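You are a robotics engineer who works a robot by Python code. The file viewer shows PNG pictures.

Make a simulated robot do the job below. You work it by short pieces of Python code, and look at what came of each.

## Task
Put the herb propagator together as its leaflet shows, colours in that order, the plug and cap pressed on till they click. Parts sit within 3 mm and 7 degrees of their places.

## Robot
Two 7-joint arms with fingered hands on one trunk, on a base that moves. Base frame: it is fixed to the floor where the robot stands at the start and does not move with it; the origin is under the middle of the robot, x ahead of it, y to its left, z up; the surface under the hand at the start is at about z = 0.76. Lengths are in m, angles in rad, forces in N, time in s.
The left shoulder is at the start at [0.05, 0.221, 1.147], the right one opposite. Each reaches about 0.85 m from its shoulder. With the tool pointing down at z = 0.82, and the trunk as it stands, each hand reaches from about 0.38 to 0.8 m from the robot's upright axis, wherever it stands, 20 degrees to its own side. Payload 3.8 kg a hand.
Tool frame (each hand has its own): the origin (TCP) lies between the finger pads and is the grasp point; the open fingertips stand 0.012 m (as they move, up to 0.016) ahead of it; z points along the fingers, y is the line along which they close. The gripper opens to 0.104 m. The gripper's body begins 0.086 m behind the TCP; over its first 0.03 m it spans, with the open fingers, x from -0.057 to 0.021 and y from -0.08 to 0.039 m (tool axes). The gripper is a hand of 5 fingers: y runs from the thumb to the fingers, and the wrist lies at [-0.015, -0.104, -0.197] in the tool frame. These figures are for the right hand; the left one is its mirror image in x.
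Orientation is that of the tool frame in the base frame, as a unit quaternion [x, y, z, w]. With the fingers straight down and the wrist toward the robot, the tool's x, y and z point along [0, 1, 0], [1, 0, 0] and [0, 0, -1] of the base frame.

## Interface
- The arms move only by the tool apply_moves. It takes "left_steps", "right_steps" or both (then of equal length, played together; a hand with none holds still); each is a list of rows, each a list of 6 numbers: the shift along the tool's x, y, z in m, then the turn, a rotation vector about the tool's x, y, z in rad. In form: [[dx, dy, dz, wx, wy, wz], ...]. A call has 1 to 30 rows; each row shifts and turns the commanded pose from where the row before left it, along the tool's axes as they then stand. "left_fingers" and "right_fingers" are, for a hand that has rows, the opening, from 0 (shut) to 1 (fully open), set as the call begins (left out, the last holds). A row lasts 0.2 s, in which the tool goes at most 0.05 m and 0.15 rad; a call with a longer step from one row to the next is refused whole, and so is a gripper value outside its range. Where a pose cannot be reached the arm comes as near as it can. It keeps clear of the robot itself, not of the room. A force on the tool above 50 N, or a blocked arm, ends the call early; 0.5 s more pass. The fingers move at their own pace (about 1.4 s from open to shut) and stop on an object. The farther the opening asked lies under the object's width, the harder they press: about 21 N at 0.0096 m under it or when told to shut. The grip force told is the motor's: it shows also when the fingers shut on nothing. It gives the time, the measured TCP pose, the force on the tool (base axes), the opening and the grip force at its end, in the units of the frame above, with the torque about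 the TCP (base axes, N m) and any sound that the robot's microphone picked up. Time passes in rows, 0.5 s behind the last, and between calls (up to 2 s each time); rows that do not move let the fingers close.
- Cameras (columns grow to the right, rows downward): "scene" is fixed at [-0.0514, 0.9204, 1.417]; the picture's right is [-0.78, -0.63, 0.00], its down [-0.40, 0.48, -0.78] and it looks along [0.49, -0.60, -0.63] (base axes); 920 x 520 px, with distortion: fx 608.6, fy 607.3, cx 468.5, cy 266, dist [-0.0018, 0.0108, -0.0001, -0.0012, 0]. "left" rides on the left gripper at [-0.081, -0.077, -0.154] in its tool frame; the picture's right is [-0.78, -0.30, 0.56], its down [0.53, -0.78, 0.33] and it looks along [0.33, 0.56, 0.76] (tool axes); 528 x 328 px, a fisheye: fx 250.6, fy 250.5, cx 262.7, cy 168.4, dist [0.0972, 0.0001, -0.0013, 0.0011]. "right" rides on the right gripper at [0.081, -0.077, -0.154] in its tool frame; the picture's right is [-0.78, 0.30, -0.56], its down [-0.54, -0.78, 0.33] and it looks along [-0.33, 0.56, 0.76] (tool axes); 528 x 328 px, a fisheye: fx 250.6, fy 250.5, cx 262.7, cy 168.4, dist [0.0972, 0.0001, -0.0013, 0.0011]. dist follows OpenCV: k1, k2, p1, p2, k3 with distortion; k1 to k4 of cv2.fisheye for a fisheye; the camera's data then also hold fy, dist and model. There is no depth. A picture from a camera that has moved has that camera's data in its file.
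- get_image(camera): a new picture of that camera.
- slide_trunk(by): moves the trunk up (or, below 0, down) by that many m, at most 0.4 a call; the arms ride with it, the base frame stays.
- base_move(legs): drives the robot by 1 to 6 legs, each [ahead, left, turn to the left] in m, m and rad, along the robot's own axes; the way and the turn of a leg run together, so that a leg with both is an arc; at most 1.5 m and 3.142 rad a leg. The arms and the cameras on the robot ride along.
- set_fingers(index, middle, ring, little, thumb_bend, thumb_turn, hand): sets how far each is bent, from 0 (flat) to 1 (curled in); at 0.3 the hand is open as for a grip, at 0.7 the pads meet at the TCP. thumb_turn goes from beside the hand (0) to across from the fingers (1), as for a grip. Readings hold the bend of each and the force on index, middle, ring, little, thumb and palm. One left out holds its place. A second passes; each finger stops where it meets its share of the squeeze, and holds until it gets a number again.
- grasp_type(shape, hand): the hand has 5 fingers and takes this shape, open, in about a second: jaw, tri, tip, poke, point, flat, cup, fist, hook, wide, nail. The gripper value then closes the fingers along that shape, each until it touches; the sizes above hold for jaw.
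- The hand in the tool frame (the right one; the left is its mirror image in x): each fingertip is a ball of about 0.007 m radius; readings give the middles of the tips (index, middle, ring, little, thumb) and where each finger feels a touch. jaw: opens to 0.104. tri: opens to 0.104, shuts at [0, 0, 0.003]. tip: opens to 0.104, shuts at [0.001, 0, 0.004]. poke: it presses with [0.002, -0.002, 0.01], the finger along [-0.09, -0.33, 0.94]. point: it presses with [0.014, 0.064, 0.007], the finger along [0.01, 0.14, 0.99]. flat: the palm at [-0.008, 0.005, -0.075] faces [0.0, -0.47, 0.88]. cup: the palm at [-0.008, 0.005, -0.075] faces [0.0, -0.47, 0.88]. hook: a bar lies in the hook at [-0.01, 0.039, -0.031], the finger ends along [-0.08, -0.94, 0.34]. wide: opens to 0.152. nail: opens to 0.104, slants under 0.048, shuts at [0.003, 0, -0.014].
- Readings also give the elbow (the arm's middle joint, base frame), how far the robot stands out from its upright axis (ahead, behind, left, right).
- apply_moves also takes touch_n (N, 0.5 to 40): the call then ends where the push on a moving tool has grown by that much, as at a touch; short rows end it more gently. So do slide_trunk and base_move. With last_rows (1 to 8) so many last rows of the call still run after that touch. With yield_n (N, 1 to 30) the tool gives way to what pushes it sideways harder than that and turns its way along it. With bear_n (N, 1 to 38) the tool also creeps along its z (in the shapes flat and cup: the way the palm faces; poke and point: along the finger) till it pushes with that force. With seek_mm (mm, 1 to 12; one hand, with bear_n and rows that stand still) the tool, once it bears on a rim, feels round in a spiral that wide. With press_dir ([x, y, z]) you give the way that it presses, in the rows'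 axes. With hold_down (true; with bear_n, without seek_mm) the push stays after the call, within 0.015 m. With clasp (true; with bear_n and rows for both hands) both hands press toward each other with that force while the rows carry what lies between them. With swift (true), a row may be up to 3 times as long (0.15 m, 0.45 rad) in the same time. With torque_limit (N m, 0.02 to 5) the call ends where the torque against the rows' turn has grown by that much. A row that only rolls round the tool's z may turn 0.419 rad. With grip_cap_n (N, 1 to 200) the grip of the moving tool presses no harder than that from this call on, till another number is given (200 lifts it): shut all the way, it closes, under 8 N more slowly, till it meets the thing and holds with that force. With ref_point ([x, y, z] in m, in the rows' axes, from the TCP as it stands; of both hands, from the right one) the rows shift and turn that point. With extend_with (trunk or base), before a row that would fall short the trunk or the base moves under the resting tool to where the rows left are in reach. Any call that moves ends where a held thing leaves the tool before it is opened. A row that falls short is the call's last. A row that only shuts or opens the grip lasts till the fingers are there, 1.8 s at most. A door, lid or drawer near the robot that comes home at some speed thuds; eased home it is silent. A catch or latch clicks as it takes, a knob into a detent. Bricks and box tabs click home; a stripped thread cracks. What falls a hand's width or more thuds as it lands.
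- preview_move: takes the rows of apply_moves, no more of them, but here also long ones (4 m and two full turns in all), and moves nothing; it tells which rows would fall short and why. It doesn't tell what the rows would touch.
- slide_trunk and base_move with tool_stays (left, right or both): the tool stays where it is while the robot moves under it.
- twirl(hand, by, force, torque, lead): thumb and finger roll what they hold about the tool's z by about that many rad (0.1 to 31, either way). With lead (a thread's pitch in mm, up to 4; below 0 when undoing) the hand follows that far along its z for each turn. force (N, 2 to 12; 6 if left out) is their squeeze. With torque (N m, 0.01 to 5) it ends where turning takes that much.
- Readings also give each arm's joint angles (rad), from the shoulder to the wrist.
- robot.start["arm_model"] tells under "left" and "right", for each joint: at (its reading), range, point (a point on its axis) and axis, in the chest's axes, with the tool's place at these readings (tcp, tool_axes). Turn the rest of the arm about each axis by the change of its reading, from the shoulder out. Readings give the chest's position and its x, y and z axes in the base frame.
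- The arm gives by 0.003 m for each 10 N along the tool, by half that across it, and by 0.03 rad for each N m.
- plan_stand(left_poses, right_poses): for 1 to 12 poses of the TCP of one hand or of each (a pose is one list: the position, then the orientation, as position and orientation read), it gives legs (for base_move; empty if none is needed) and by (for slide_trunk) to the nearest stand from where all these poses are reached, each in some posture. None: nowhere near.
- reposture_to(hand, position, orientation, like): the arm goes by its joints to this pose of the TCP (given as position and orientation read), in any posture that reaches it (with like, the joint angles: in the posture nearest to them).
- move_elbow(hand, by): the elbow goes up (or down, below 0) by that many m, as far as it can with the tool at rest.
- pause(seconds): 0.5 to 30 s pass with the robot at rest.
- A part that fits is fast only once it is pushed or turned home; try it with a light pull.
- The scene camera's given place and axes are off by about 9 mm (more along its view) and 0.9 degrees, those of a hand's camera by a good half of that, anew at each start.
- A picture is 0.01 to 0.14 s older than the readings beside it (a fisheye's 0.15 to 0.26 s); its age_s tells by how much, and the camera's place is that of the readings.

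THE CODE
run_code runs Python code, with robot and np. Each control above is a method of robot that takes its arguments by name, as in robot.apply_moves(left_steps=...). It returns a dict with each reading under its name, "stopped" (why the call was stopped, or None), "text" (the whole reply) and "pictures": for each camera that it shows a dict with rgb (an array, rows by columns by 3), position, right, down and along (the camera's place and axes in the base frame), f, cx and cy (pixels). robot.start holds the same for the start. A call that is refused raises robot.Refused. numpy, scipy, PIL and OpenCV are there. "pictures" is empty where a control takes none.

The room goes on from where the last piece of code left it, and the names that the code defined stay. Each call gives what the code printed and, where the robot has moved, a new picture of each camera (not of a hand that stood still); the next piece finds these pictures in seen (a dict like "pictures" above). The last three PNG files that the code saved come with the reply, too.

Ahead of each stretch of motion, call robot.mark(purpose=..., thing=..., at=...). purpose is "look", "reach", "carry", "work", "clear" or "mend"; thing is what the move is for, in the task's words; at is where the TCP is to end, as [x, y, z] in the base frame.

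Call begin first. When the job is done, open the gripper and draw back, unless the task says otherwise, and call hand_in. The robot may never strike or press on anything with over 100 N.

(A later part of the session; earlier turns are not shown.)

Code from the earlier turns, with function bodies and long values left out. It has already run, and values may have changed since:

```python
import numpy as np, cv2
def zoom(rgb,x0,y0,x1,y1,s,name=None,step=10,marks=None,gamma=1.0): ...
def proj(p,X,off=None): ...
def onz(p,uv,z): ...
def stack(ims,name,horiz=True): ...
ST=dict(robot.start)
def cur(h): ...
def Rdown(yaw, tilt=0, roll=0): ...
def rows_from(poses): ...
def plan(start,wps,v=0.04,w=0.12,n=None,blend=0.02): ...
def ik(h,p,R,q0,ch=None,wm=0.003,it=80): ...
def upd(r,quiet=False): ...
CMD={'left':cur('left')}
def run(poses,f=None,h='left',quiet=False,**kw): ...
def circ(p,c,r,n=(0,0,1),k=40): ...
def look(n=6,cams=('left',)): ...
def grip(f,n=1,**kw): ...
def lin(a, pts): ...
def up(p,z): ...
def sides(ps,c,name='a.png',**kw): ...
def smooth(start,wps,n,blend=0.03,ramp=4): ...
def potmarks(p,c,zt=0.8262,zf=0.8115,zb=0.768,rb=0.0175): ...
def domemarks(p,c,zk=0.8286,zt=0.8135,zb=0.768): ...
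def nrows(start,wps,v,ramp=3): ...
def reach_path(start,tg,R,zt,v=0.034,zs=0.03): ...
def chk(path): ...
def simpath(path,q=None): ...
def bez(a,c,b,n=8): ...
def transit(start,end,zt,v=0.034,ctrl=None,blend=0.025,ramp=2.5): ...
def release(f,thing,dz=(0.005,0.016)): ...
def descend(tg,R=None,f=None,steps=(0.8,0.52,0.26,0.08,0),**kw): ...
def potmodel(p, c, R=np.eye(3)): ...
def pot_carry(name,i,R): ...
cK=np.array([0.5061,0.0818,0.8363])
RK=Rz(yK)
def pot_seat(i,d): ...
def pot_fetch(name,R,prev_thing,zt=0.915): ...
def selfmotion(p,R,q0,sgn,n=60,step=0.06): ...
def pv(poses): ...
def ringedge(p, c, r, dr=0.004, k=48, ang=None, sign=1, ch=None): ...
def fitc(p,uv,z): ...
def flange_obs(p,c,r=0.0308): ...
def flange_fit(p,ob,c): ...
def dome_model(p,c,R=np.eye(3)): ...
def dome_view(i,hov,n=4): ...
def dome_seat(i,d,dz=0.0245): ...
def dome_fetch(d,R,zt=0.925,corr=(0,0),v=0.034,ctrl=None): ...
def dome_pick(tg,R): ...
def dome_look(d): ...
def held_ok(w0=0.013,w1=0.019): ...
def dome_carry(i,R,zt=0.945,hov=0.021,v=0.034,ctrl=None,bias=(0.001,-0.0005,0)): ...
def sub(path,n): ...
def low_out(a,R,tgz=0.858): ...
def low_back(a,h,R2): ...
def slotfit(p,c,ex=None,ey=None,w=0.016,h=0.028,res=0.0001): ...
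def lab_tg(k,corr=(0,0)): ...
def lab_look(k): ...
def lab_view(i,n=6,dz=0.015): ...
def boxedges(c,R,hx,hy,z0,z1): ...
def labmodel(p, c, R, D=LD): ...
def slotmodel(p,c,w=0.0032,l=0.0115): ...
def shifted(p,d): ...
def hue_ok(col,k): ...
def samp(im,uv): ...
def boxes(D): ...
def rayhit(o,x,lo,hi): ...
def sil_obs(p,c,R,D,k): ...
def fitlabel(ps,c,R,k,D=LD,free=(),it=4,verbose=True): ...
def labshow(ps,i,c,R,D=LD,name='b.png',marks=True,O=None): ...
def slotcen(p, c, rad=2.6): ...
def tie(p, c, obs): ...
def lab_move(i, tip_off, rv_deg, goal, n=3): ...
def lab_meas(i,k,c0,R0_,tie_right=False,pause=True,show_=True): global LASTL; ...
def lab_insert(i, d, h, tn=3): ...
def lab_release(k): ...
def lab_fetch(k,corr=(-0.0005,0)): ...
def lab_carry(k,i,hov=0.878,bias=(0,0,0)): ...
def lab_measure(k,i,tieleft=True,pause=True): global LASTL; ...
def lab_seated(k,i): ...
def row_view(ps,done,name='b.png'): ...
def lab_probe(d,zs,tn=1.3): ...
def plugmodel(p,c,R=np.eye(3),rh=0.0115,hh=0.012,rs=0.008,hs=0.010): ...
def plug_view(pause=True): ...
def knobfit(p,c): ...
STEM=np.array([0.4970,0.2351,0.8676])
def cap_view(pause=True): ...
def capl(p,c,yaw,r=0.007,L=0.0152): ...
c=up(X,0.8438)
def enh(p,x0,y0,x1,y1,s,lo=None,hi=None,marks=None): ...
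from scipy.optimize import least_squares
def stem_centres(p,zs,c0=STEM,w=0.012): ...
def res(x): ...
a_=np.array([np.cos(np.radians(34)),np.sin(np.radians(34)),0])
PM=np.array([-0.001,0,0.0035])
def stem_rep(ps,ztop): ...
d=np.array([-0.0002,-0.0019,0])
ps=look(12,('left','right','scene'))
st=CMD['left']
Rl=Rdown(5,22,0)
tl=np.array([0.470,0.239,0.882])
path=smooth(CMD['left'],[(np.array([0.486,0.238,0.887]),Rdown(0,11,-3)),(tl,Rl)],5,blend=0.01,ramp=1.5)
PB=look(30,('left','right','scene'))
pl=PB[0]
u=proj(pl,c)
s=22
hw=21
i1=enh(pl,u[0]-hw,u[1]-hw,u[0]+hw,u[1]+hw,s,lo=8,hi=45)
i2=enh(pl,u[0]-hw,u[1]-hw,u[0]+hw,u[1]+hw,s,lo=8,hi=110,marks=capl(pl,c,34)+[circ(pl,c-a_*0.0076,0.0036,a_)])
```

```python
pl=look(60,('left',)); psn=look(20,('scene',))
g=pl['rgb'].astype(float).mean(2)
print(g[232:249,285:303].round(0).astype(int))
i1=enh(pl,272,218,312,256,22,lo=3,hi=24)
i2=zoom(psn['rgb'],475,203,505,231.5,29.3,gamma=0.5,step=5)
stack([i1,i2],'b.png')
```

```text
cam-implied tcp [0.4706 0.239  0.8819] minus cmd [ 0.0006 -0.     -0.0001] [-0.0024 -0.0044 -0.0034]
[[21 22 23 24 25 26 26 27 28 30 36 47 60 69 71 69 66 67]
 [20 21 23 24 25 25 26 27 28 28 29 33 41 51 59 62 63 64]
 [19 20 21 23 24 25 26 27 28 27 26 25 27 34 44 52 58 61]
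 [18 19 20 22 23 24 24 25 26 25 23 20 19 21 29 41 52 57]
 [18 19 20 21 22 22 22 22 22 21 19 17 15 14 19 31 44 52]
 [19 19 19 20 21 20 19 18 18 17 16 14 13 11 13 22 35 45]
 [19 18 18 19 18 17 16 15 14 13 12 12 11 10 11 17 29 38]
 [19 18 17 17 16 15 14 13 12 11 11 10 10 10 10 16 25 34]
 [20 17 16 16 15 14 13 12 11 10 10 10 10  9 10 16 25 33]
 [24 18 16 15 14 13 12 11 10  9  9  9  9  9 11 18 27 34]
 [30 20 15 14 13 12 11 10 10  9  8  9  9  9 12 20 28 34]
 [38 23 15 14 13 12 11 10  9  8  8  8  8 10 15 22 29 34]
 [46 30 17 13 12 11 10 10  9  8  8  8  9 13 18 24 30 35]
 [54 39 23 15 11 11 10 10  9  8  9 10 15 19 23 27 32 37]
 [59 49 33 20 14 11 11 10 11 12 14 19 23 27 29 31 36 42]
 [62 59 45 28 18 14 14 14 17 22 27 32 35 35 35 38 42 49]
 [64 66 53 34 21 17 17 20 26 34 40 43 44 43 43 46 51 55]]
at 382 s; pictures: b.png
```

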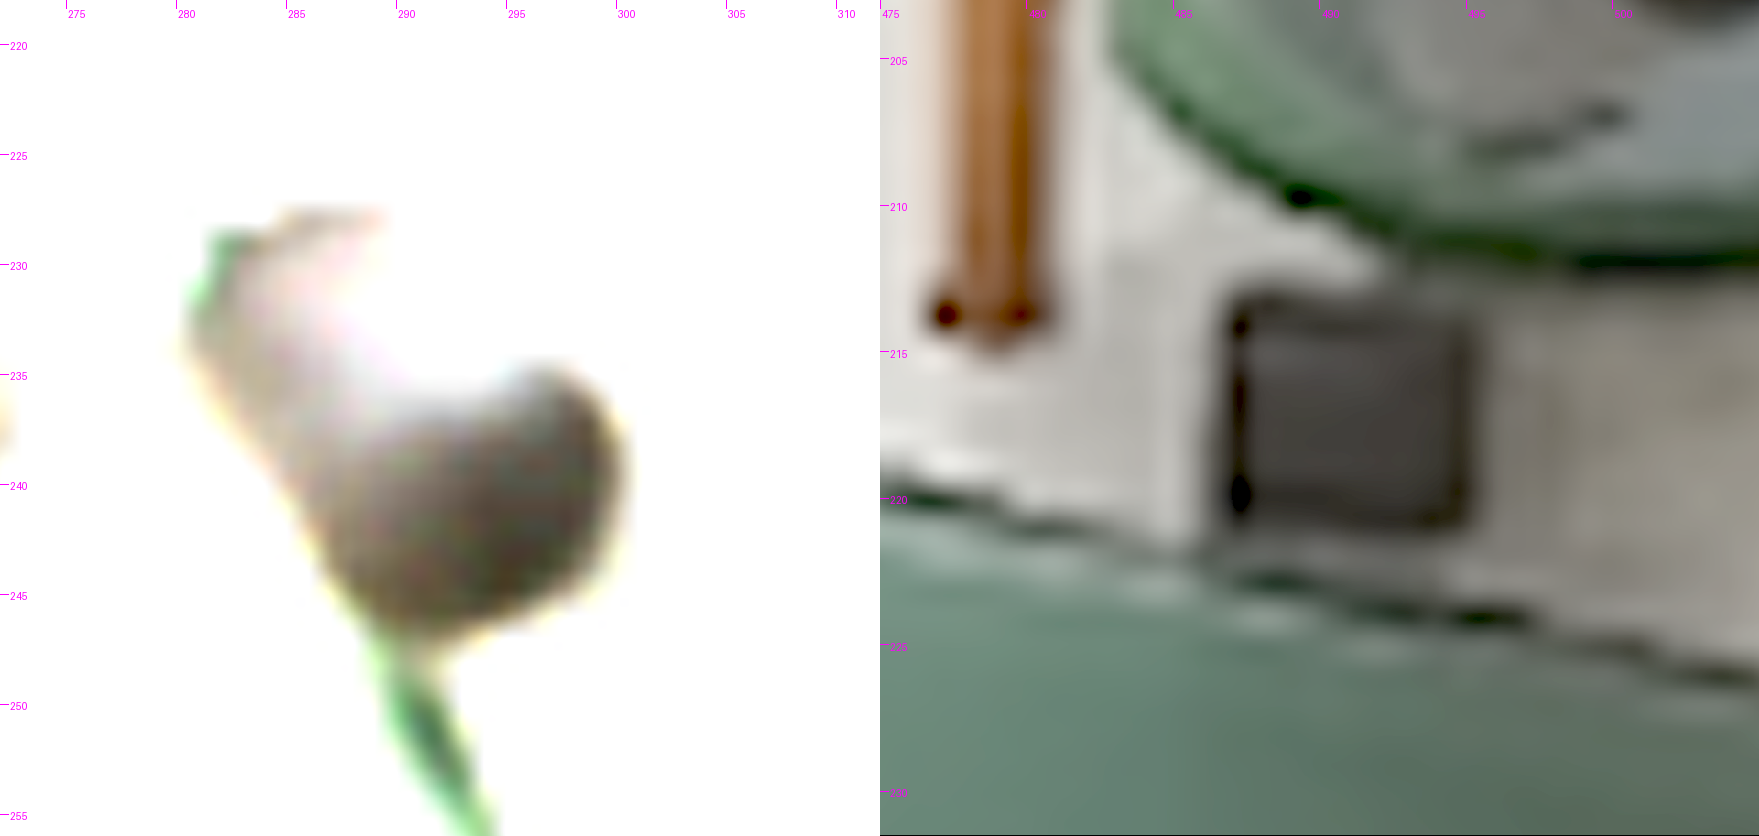

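```python
# left: near face centre ~ (293.6,241.0); far end top silhouette; scene: box 486.6..495.6 x 212.9..221.5
c_s=onz(psn,np.array([491.1,217.3]),0.8433); print('scene',c_s)
nf=onz(pl,np.array([293.6,241.0]),0.8433); print('left near face',nf)
def silh_res(x,p,pts,r=0.007,L=0.0152):
    cc=np.array([x[0],x[1],0.8433]); a=np.array([np.cos(x[2]),np.sin(x[2]),0])
    P_=np.vstack([circ(p,cc+a*L/2,r,a,k=90),circ(p,cc-a*L/2,r,a,k=90)]).astype(np.float32)
    H=cv2.convexHull(P_); return np.array([cv2.pointPolygonTest(H,(float(u),float(v)),True) for u,v in pts])
ptsL=[(285,226.3),(288.5,225.3),(291,226.2),(294,229.3),(297,232.3),(299.5,235),(301,239),(299.5,244),(296,246.3),(292,247.6),(287,244.5),(284.5,241),(282,238)]
ptsS=[(486.6,215),(486.5,219),(489,221.2),(493,221.6),(495.5,219),(495.7,215.5),(493,213.0),(489,212.7)]
f=least_squares(lambda x:np.r_[silh_res(x,pl,ptsL,x[3],x[4])*0.85,silh_res(x,psn,ptsS,x[3],x[4])*1.7,(x[3]-0.007)*1000,(x[4]-0.0152)*1000],[0.469,0.239,np.radians(28),0.007,0.0152],diff_step=1e-3,x_scale=[1e-3,1e-3,.1,1e-3,1e-3])
print(f.x,np.degrees(f.x[2]),f.fun.round(2))
c2=np.array([f.x[0],f.x[1],0.8433]); yw2=np.degrees(f.x[2]); print(RK.T@(c2-cK))
stack([zoom(pl['rgb'],272,218,312,256,22,gamma=0.5,step=5,marks=capl(pl,c2,yw2)),zoom(psn['rgb'],475,203,505,231.5,29.3,gamma=0.5,step=5,marks=capl(psn,c2,yw2))],'b.png')
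```

```text
scene [0.4681 0.2391 0.8433]
left near face [0.4621 0.2358 0.8433]
[0.4682 0.2388 0.5467 0.0066 0.0147] 31.324941877725124 [ 0.45  0.17  0.1   0.18  0.2   0.33  0.27 -0.37  0.08  0.02  0.09  0.45  0.53 -0.11  0.27 -0.39 -0.5   0.21  0.35 -0.63 -0.58 -0.37 -0.53]
[0.0126 0.161  0.007 ]
at 382 s; pictures: b.png
```

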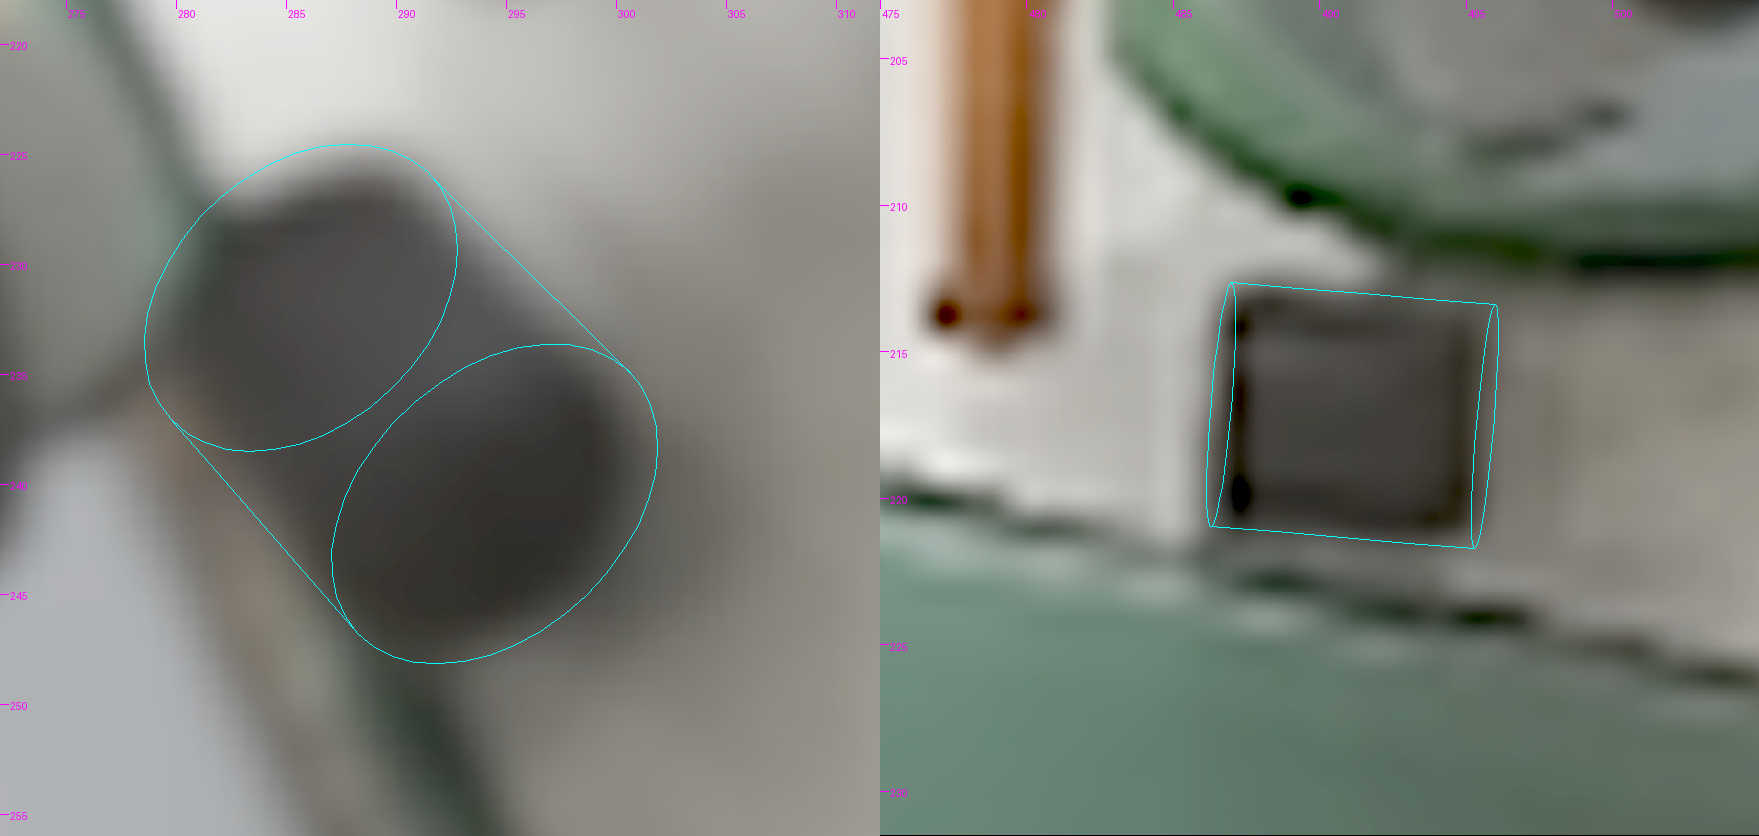

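```python
Rg=Rdown(33,1,-3)
tg=np.array([0.4682,0.2388,0.8466])-Rg@PM; print(tg)
robot.mark(purpose='reach',thing='cap',at=tg.tolist())
path=smooth(CMD['left'],[(up(tg,0.878)+[0,0.0005,0],Rdown(30,4,-3)),(up(tg,0.864),Rg)],8,blend=0.006,ramp=2)
assert chk(path); simpath(path)
r=run(path,f=0.195,grip_cap_n=5)
upd(robot.pause(seconds=0.5),True)
ps=look(10,('left','right','scene'))
print(ST['left_fingertips'][0],ST['left_fingertips'][4])
def capv(ps,cc,yw,name='b.png'):
    ims=[]
    t,R=cur('left'); tips=[t+R@np.array(ST['left_fingertips'][i]) for i in (0,4)]
    for p,s in zip((ps[0],ps[-1]),(11,18)):
        u=proj(p,cc+[0,0,0.008]); hw=450/s
        m=capl(p,cc,yw)+[proj(p,np.linspace(q,up(q,cc[2]+0.003),4)) for q in tips]
        ims.append(zoom(p['rgb'],u[0]-hw,u[1]-hw,u[0]+hw,u[1]+hw,s,gamma=0.5,step=5,marks=m))
    stack(ims,name); print('tips',tips,'mid',(tips[0]+tips[1])/2)
capv(ps,c2,yw2)
```

```text
[0.4675 0.2398 0.85  ]
8 rows, max 0.01 every row is in reach
max joint step [0.02 0.04 0.02 0.05 0.1  0.07 0.02] j4 max 1.9 end [ 0.63  0.87 -1.18  1.77  0.23 -1.25  1.66]
t 384.3 stop: None | pos [0.4678 0.2402 0.8635] zax [ 0.048 -0.033 -0.998] yaw 32.9 F [-0.1, 0.5, -0.7] M [0.0, 0.03, 0.03] open 0.0193 grip 0.0 ff [0.1, 0.0, 0.0, 0.1, 0.0, 0.1]
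    {"left joints allow a turn about the tool's z of": [1.047, -2.094]}
    cmd [0.4675 0.2398 0.864 ] meas-cmd [ 0.0003  0.0004 -0.0005] [ 0.0015 -0.005  -0.0017]
cam-implied tcp [0.4674 0.24   0.8628] minus cmd [-0.0001  0.0002 -0.0012] [ 0.0007 -0.003  -0.0011]
[0.0009, 0.0172, 0.0041] [0.0, -0.0176, 0.0037]
tips [array([0.482 , 0.2501, 0.8597]), array([0.4532, 0.2306, 0.8594])] mid [0.4676 0.2403 0.8596]
at 385 s; pictures: scene, left, b.png
```

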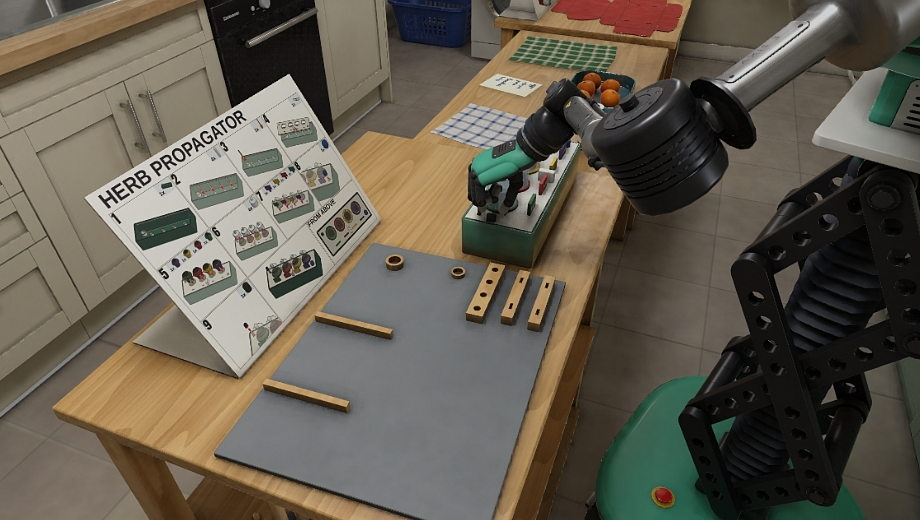

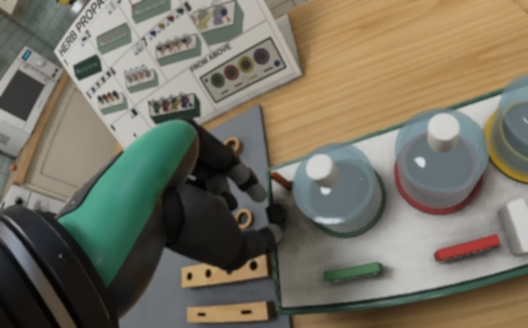

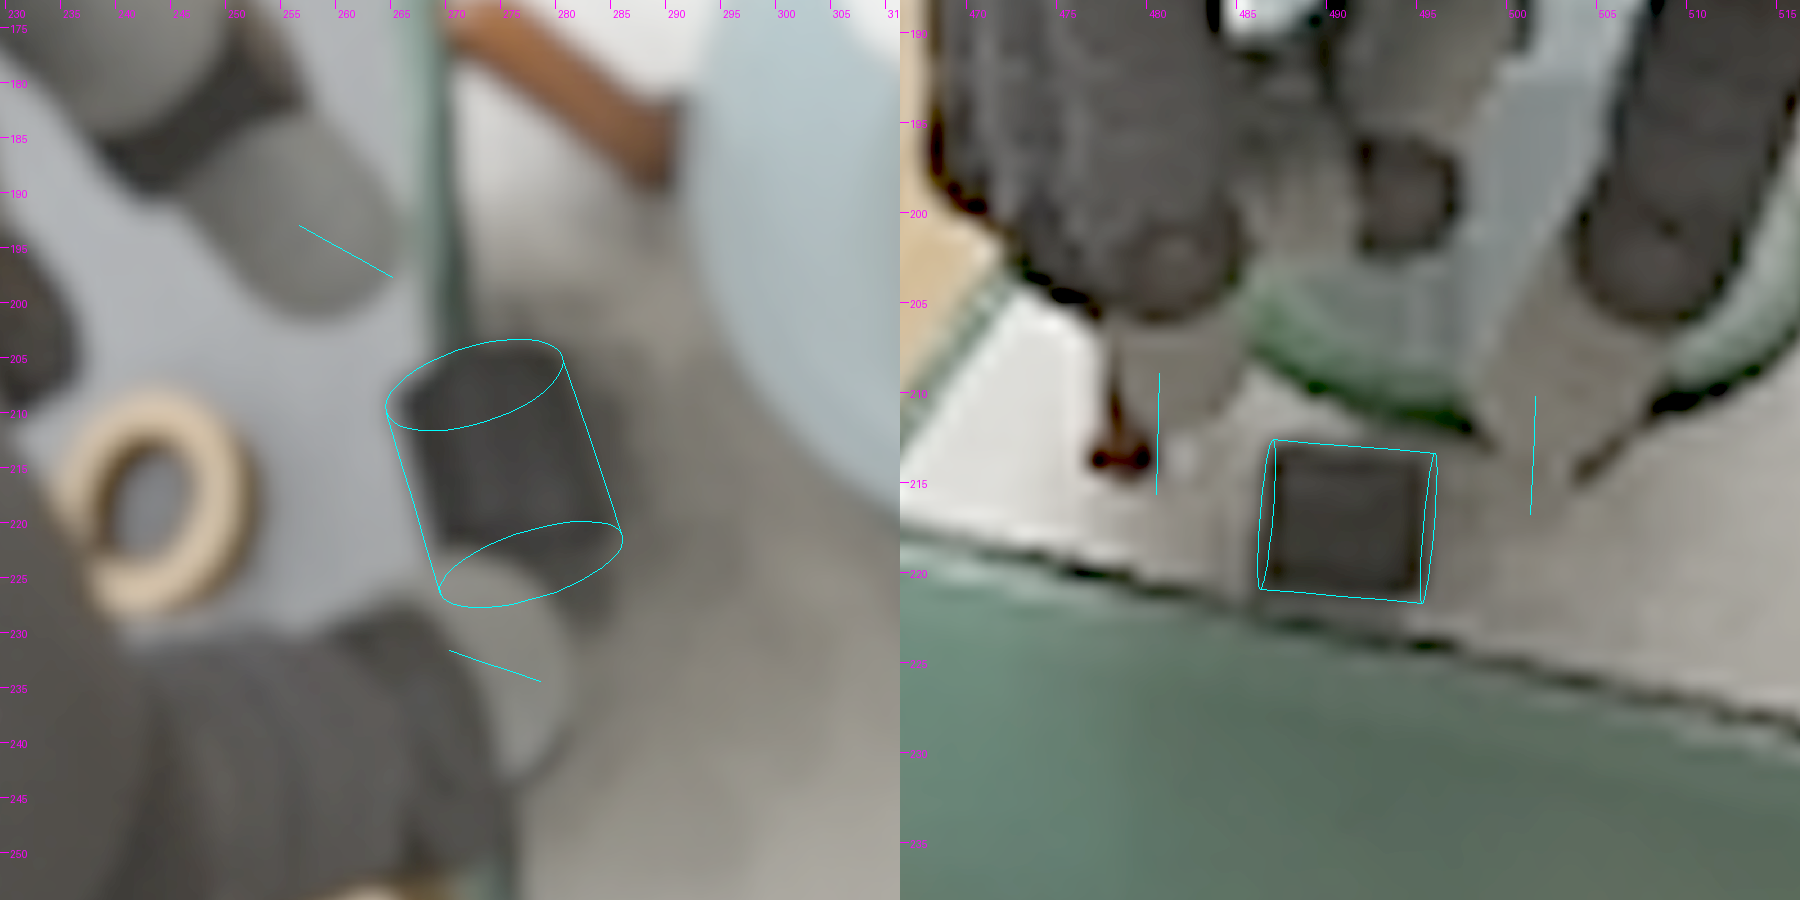

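```python
st=CMD['left']; tg2=up(st[0]+[0.0008,-0.0012,0],0.8497)
r=run(lin(st,[up(tg2,0.859),up(tg2,0.854),up(tg2,0.8512),tg2]),touch_n=2.5)
r=grip(0.0,n=2,grip_cap_n=5)
print(ST['left_fingertips'][0],ST['left_fingertips'][4])
ps=look(10,('left','right','scene')); capv(ps,c2,yw2)
```

```text
t 385.9 stop: None | pos [0.4677 0.2388 0.8499] zax [ 0.047 -0.035 -0.998] yaw 32.9 F [0.3, 0.0, 0.4] M [-0.01, -0.01, -0.02] open 0.0193 grip 0.0 ff [0.1, 0.0, 0.0, 0.0, 0.1, 0.1]
    {"left joints allow a turn about the tool's z of": [1.047, -2.269]}
    cmd [0.4683 0.2386 0.8497] meas-cmd [-0.0006  0.0002  0.0002] [-0.0003 -0.004  -0.0017]
t 387.2 stop: None | pos [0.4677 0.2385 0.8502] zax [ 0.045 -0.034 -0.998] yaw 32.7 F [-0.1, 0.0, -0.5] M [0.01, 0.0, -0.03] open 0.0126 grip 4.9 ff [4.9, 0.0, 0.1, 0.1, 4.7, 0.1]
    {'left_mean force': [-0.07, -0.03, -0.1], 'left_touch': [[-0.0011, 0.0078, 0.0025], None, None, None, [0.0003, -0.0073, 0.0015]], "left joints allow a turn about the tool's z of": [1.047, -2.269]}
    cmd [0.4683 0.2386 0.8497] meas-cmd [-0.0006 -0.0001  0.0005] [ 0.0007 -0.0023 -0.0045]
[-0.0007, 0.0121, 0.004] [-0.0005, -0.0143, 0.0028]
cam-implied tcp [0.4681 0.238  0.8492] minus cmd [-0.0002 -0.0006 -0.0005] [ 0.0008 -0.0037 -0.0027]
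tips [array([0.4784, 0.2443, 0.8465]), array([0.4561, 0.2303, 0.8471])] mid [0.4673 0.2373 0.8468]
at 387 s; pictures: scene, left, b.png
```

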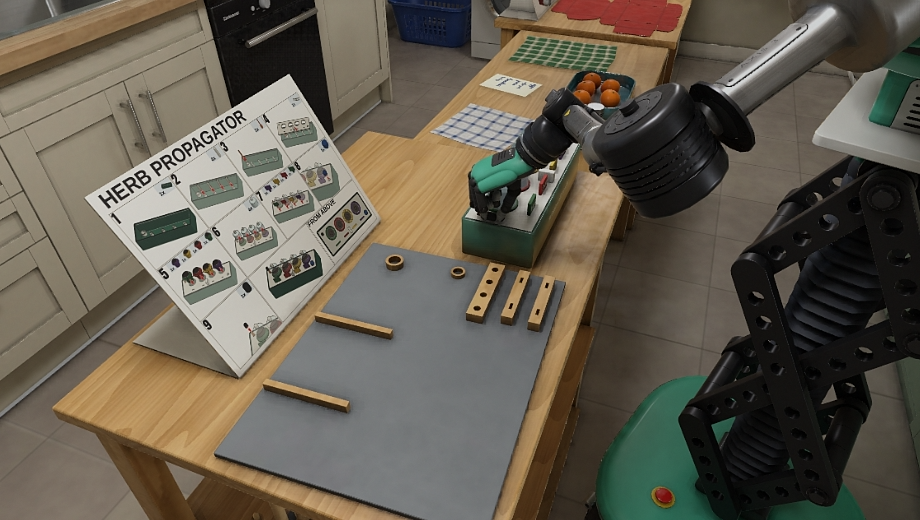

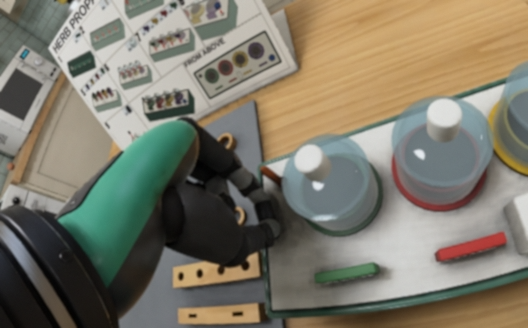

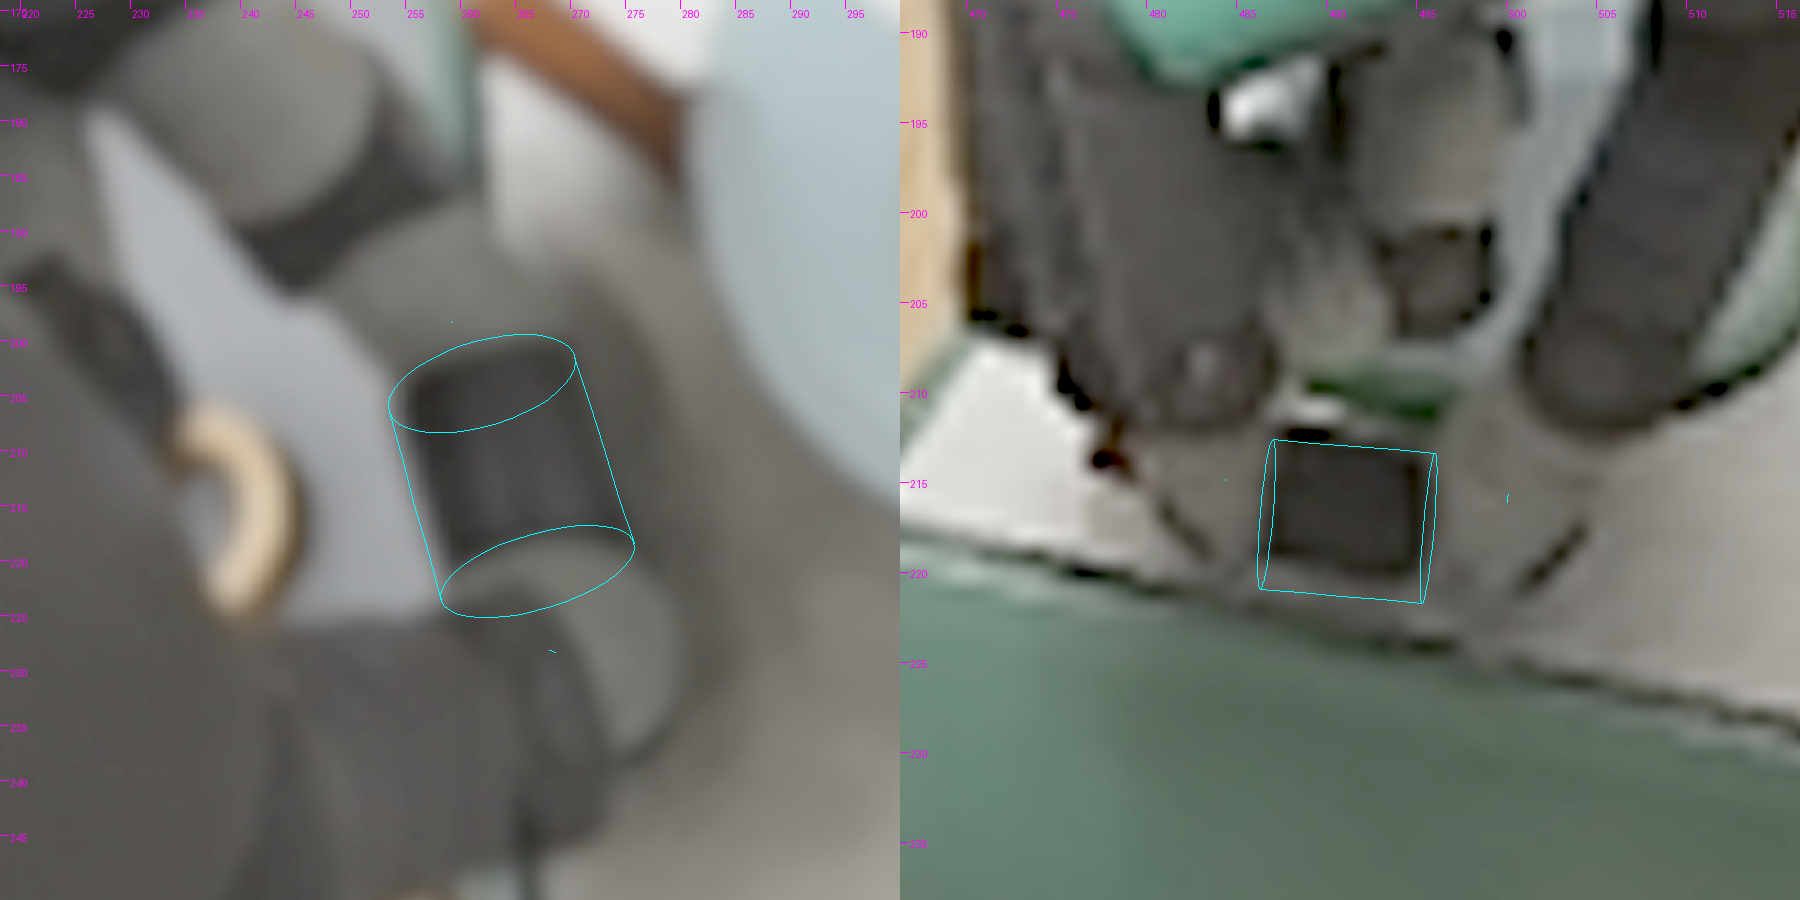

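```python
am=robot.start['arm_model']['left']
try:
    print([ (np.round(j['range'],2)) for j in am['joints']])
except Exception as e: print(am.keys())
q0=np.array(ST['left_joint angles'])
def seq_ik(poses,q,n=25):
    out=[]
    for a,b in zip(poses[:-1],poses[1:]):
        worst=0; mm=9
        for p,R in plan(a,[b],n=n)[1:]:
            q,e,m,el=ik('left',p,R,q,it=10); worst=max(worst,np.max(e)); mm=min(mm,m)
        print('  q',q.round(2),'err',round(float(worst),4),'margin',round(float(mm),2),'elbow',np.round(el,3))
    return q
for M,ps1,al in [((0.42,0.50),115,40),((0.42,0.50),100,40),((0.42,0.50),115,30),((0.47,0.58),115,40)]:
    print(M,ps1,al)
    seq_ik([CMD['left'],(np.array([M[0],M[1],0.782]),Rdown(ps1,0,0)),(np.array([M[0],M[1],0.782]),Rdown(ps1-90,0,al)),(np.array([0.497,0.238,0.875]),Rdown(10,0,al-90)),(np.array([0.497,0.238,0.885]),Rdown(5,0,0))],q0)
```

```text
dict_keys(['at', 'range', 'point', 'axis', 'slides', 'tcp', 'tool_axes'])
(0.42, 0.5) 115 40
  q [ 0.61  0.71 -0.9   0.91  0.49 -1.48  2.23] err 0.0 margin 0.51 elbow [0.161 0.394 1.137]
  q [ 0.66  0.9  -1.39  1.24  0.13 -1.18  1.21] err 0.0 margin 0.53 elbow [0.141 0.431 1.161]
  q [ 1.22  1.02 -2.12  1.42  1.19  0.34  1.3 ] err 0.0 margin 0.45 elbow [0.171 0.455 1.244]
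  q [ 1.89  0.64 -2.57  1.91  2.86  0.74 -0.97] err 0.2778 margin 0.0 elbow [0.253 0.381 1.371]
(0.42, 0.5) 100 40
  q [ 0.55  0.82 -0.96  1.08  0.47 -1.38  2.13] err 0.0 margin 0.62 elbow [0.139 0.418 1.144]
  q [ 0.63  1.01 -1.44  1.36 -0.01 -1.    1.19] err 0.0 margin 0.63 elbow [0.121 0.452 1.176]
  q [ 1.17  1.03 -2.04  1.42  1.13  0.32  1.33] err 0.0 margin 0.52 elbow [0.165 0.457 1.239]
  q [ 0.73  0.95 -1.2   1.73  0.44 -0.94  1.12] err 0.0 margin 0.53 elbow [0.148 0.441 1.183]
(0.42, 0.5) 115 30
  q [ 0.61  0.71 -0.9   0.91  0.49 -1.48  2.23] err 0.0 margin 0.51 elbow [0.161 0.394 1.137]
  q [ 0.61  1.   -1.31  1.32  0.18 -1.03  1.25] err 0.0 margin 0.53 elbow [0.122 0.45  1.174]
  q [ 1.19  0.94 -2.2   1.28  1.14  0.6   1.5 ] err 0.0 margin 0.36 elbow [0.182 0.443 1.232]
  q [ 1.89  0.64 -2.57  1.91  2.86  0.74 -0.96] err 0.2785 margin 0.0 elbow [0.253 0.381 1.371]
(0.47, 0.58) 115 40
  q [ 0.78  0.63 -0.88  0.53  0.44 -1.32  2.01] err 0.0274 margin 0.17 elbow [0.24  0.329 1.17 ]
  q [ 0.65  0.73 -1.1   0.77  0.07 -0.88  0.94] err 0.027 margin 0.16 elbow [0.163 0.396 1.14 ]
  q [ 0.24  0.91 -0.69  1.42  2.03 -0.32 -0.14] err 0.0 margin 0.79 elbow [0.078 0.44  1.138]
  q [ 0.6   0.91 -1.03  1.73  0.42 -0.97  1.03] err 0.0 margin 0.78 elbow [0.136 0.435 1.163]
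at 387 s; pictures: none, as the robot has not moved
```

```python
M=np.array([0.412,0.485,0.775]); Rm1=Rdown(110,1,0)
tm=up(M,0.7815)
robot.mark(purpose='mend',thing='cap',at=tm.tolist())
st=CMD['left']
path=smooth(st,[(st[0]+[-0.001,0.004,0.022],st[1]),(np.array([0.440,0.36,0.868]),Rdown(70,1,-1)),(up(tm,0.835),Rm1),(up(tm,0.792),Rm1)],17,blend=0.02,ramp=3)
assert chk(path); simpath(path)
r=run(path)
held_ok()
r=run(lin(CMD['left'],[up(tm,0.7865),up(tm,0.783),up(tm,0.781),up(tm,0.779)]),touch_n=2.0)
upd(robot.pause(seconds=0.5),True); print(ST['left_position'],ST['left_mean force'],ST['left_touch'])
ps=look(10,('left','right','scene')); t,R=cur('left'); cm=up(t+R@np.array([-0.001,0,0.0055]),0.775); print(cm)
capv(ps,cm,110)
```

```text
17 rows, max 0.023 every row is in reach
max joint step [0.01 0.05 0.02 0.11 0.03 0.06 0.06] j4 max 1.79 end [ 0.57  0.79 -0.93  1.09  0.49 -1.52  2.26]
t 391.0 stop: None | pos [0.4124 0.4862 0.7909] zax [-0.005  0.015 -1.   ] yaw 109.9 F [0.1, -1.6, 0.1] M [0.01, -0.02, 0.01] open 0.0126 grip 4.6 ff [4.9, 0.0, 0.1, 0.0, 4.6, 0.0]
    {'left_touch': [[-0.0014, 0.0078, 0.0029], None, None, None, [0.0, -0.0077, 0.0021]], "left joints allow a turn about the tool's z of": [1.92, -0.698]}
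    cmd [0.412 0.485 0.792] meas-cmd [ 0.0004  0.0012 -0.0011] [-0.001  -0.0012 -0.0014]
t 392.4 stop: stopped in row 4 (left hand): the force on the tool changed by as much as was asked; the commanded pose now lies on the row's line, as far along as the tool got | pos [0.4117 0.4844 0.7832] zax [-0.004  0.013 -1.   ] yaw 109.8 F [-0.1, -0.9, 0.2] M [0.01, 0.01, 0.03] open 0.0123 grip 5.3 ff [4.3, 0.0, 0.0, 0.0, 3.3, 0.1]
    {'left_touch': [[-0.0007, 0.0058, 0.0029], None, None, None, [-0.0002, -0.0098, 0.0016]], "left joints allow a turn about the tool's z of": [1.92, -0.698], 'stopped in row 4 (left hand)': "the force on the tool changed by as much as was asked; the commanded pose now lies on the row's line, as far along as the tool got"}
    cmd [0.4117 0.4844 0.7832] meas-cmd [0. 0. 0.] [0. 0. 0.]
[0.4116, 0.4845, 0.7834] [0.04, 0.17, 0.23] [[-0.0011, 0.0064, 0.0032], None, None, None, [-0.0004, -0.01, 0.0024]]
cam-implied tcp [0.4145 0.4854 0.7812] minus cmd [ 0.0028  0.001  -0.002 ] [ 0.0001 -0.0024  0.0005]
[0.4125 0.4849 0.775 ]
tips [array([0.409 , 0.4954, 0.7807]), array([0.4156, 0.4737, 0.781 ])] mid [0.4123 0.4846 0.7808]
at 393 s; pictures: scene, left, b.png
```

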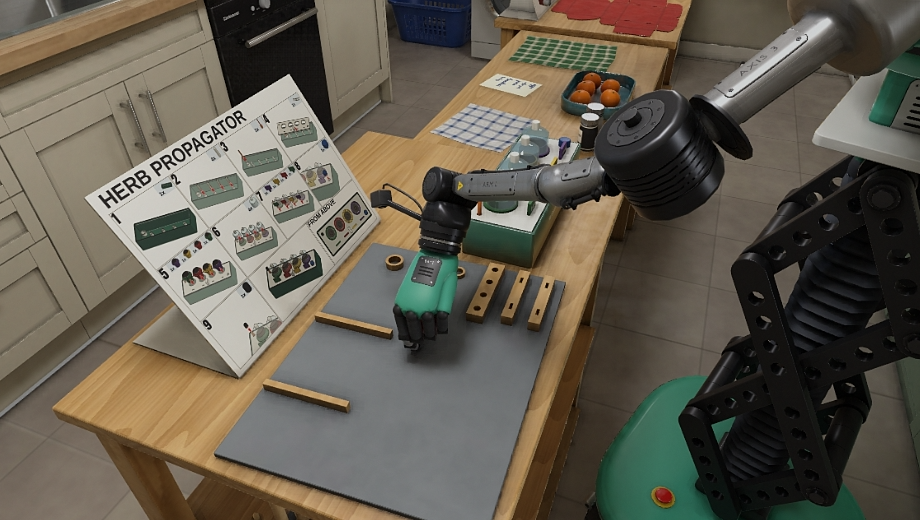

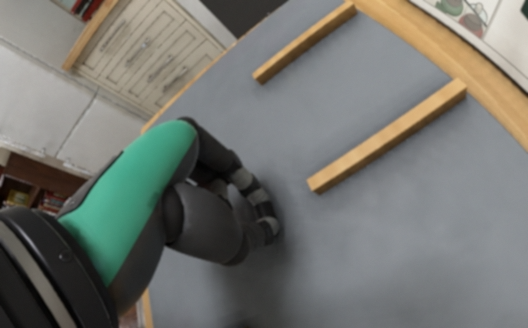

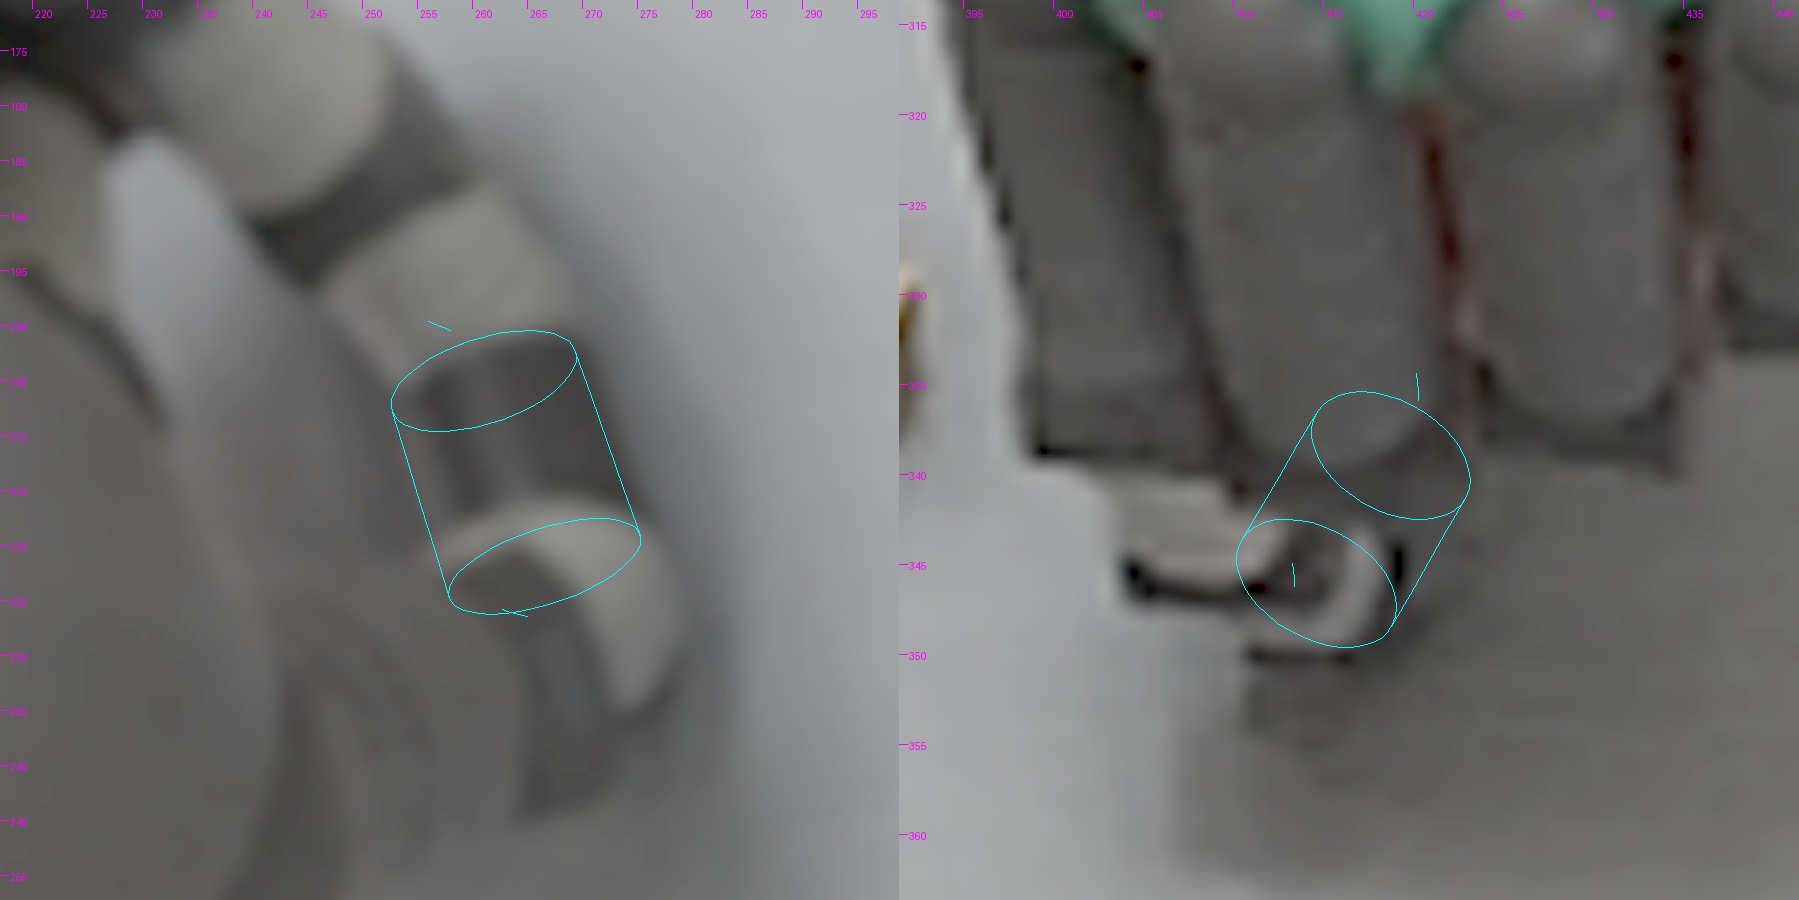

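```python
st=CMD['left']
r=grip(0.21,n=1)
assert max(ST['left_finger forces'])<1.0
AL=40
Rg2=Rdown(20,0,AL)
hov=up(cm,0.7785)-Rg2@PM+np.array([0,0,0.026]); print(hov)
robot.mark(purpose='mend',thing='cap',at=hov.tolist())
path=smooth(st,[(st[0]+[0,0,0.022],st[1]),(hov+[0,0,0.004],Rdown(60,0,20)),(hov,Rg2)],19,blend=0.008,ramp=2.5)
rows=np.array(rows_from(path)); print(np.linalg.norm(rows[:,3:],axis=1).round(3)); print([round(p[2],3) for p,_ in path])
assert np.linalg.norm(rows[:,3:],axis=1).max()<0.15
assert chk(path); simpath(path)
r=run(path)
upd(robot.pause(seconds=0.5),True)
PC=look(40,('left','right','scene')); capv(PC,cm,110)
ims=[]
for p,s in zip((PC[0],PC[2]),(22,40)):
    u=proj(p,cm); hw=440/s
    ims.append(enh(p,u[0]-hw,u[1]-hw,u[0]+hw,u[1]+hw,s))
stack(ims,'a.png')
```

```text
t 394.4 stop: None | pos [0.4116 0.4845 0.7835] zax [-0.004  0.013 -1.   ] yaw 109.8 F [-0.6, 0.2, 0.4] M [0.02, 0.02, -0.01] open 0.0241 grip 0.1 ff [0.0, 0.0, 0.0, 0.1, 0.0, 0.1]
    {'left_mean force': [0.07, -0.18, -0.07], "left joints allow a turn about the tool's z of": [1.92, -0.698]}
    cmd [0.4117 0.4844 0.7832] meas-cmd [-0.0001  0.0001  0.0003] [0. 0. 0.]
[0.413  0.4835 0.8078]
[0.    0.025 0.107 0.107 0.107 0.107 0.102 0.107 0.107 0.107 0.105 0.107 0.102 0.107 0.107 0.107 0.107 0.076 0.014]
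[np.float64(0.783), np.float64(0.788), np.float64(0.805), np.float64(0.806), np.float64(0.807), np.float64(0.808), np.float64(0.808), np.float64(0.809), np.float64(0.81), np.float64(0.811), np.float64(0.811), np.float64(0.812), np.float64(0.811), np.float64(0.81), np.float64(0.81), np.float64(0.809), np.float64(0.809), np.float64(0.808), np.float64(0.808), np.float64(0.808)]
19 rows, max 0.017 every row is in reach
max joint step [0.01 0.04 0.03 0.08 0.05 0.04 0.08] j4 max 1.44 end [ 0.65  1.   -1.38  1.44  0.1  -1.22  1.18]
t 398.6 stop: None | pos [0.4121 0.4835 0.8062] zax [-0.218  0.606 -0.765] yaw 20.0 F [0.2, -0.4, 0.0] M [-0.01, 0.01, -0.02] open 0.0252 grip 0.2 ff [0.1, 0.0, 0.0, 0.0, 0.0, 0.0]
    {"left joints allow a turn about the tool's z of": [2.094, -1.396]}
    cmd [0.413  0.4835 0.8078] meas-cmd [-0.0009 -0.     -0.0016] [ 0.0031 -0.0028  0.0007]
cam-implied tcp [0.4131 0.4844 0.8075] minus cmd [ 0.0001  0.0009 -0.0003] [ 0.0027 -0.0018  0.0023]
tips [array([0.4288, 0.4916, 0.8041]), array([0.3938, 0.4784, 0.8047])] mid [0.4113 0.485  0.8044]
at 399 s; pictures: scene, left, b.png, a.png
```

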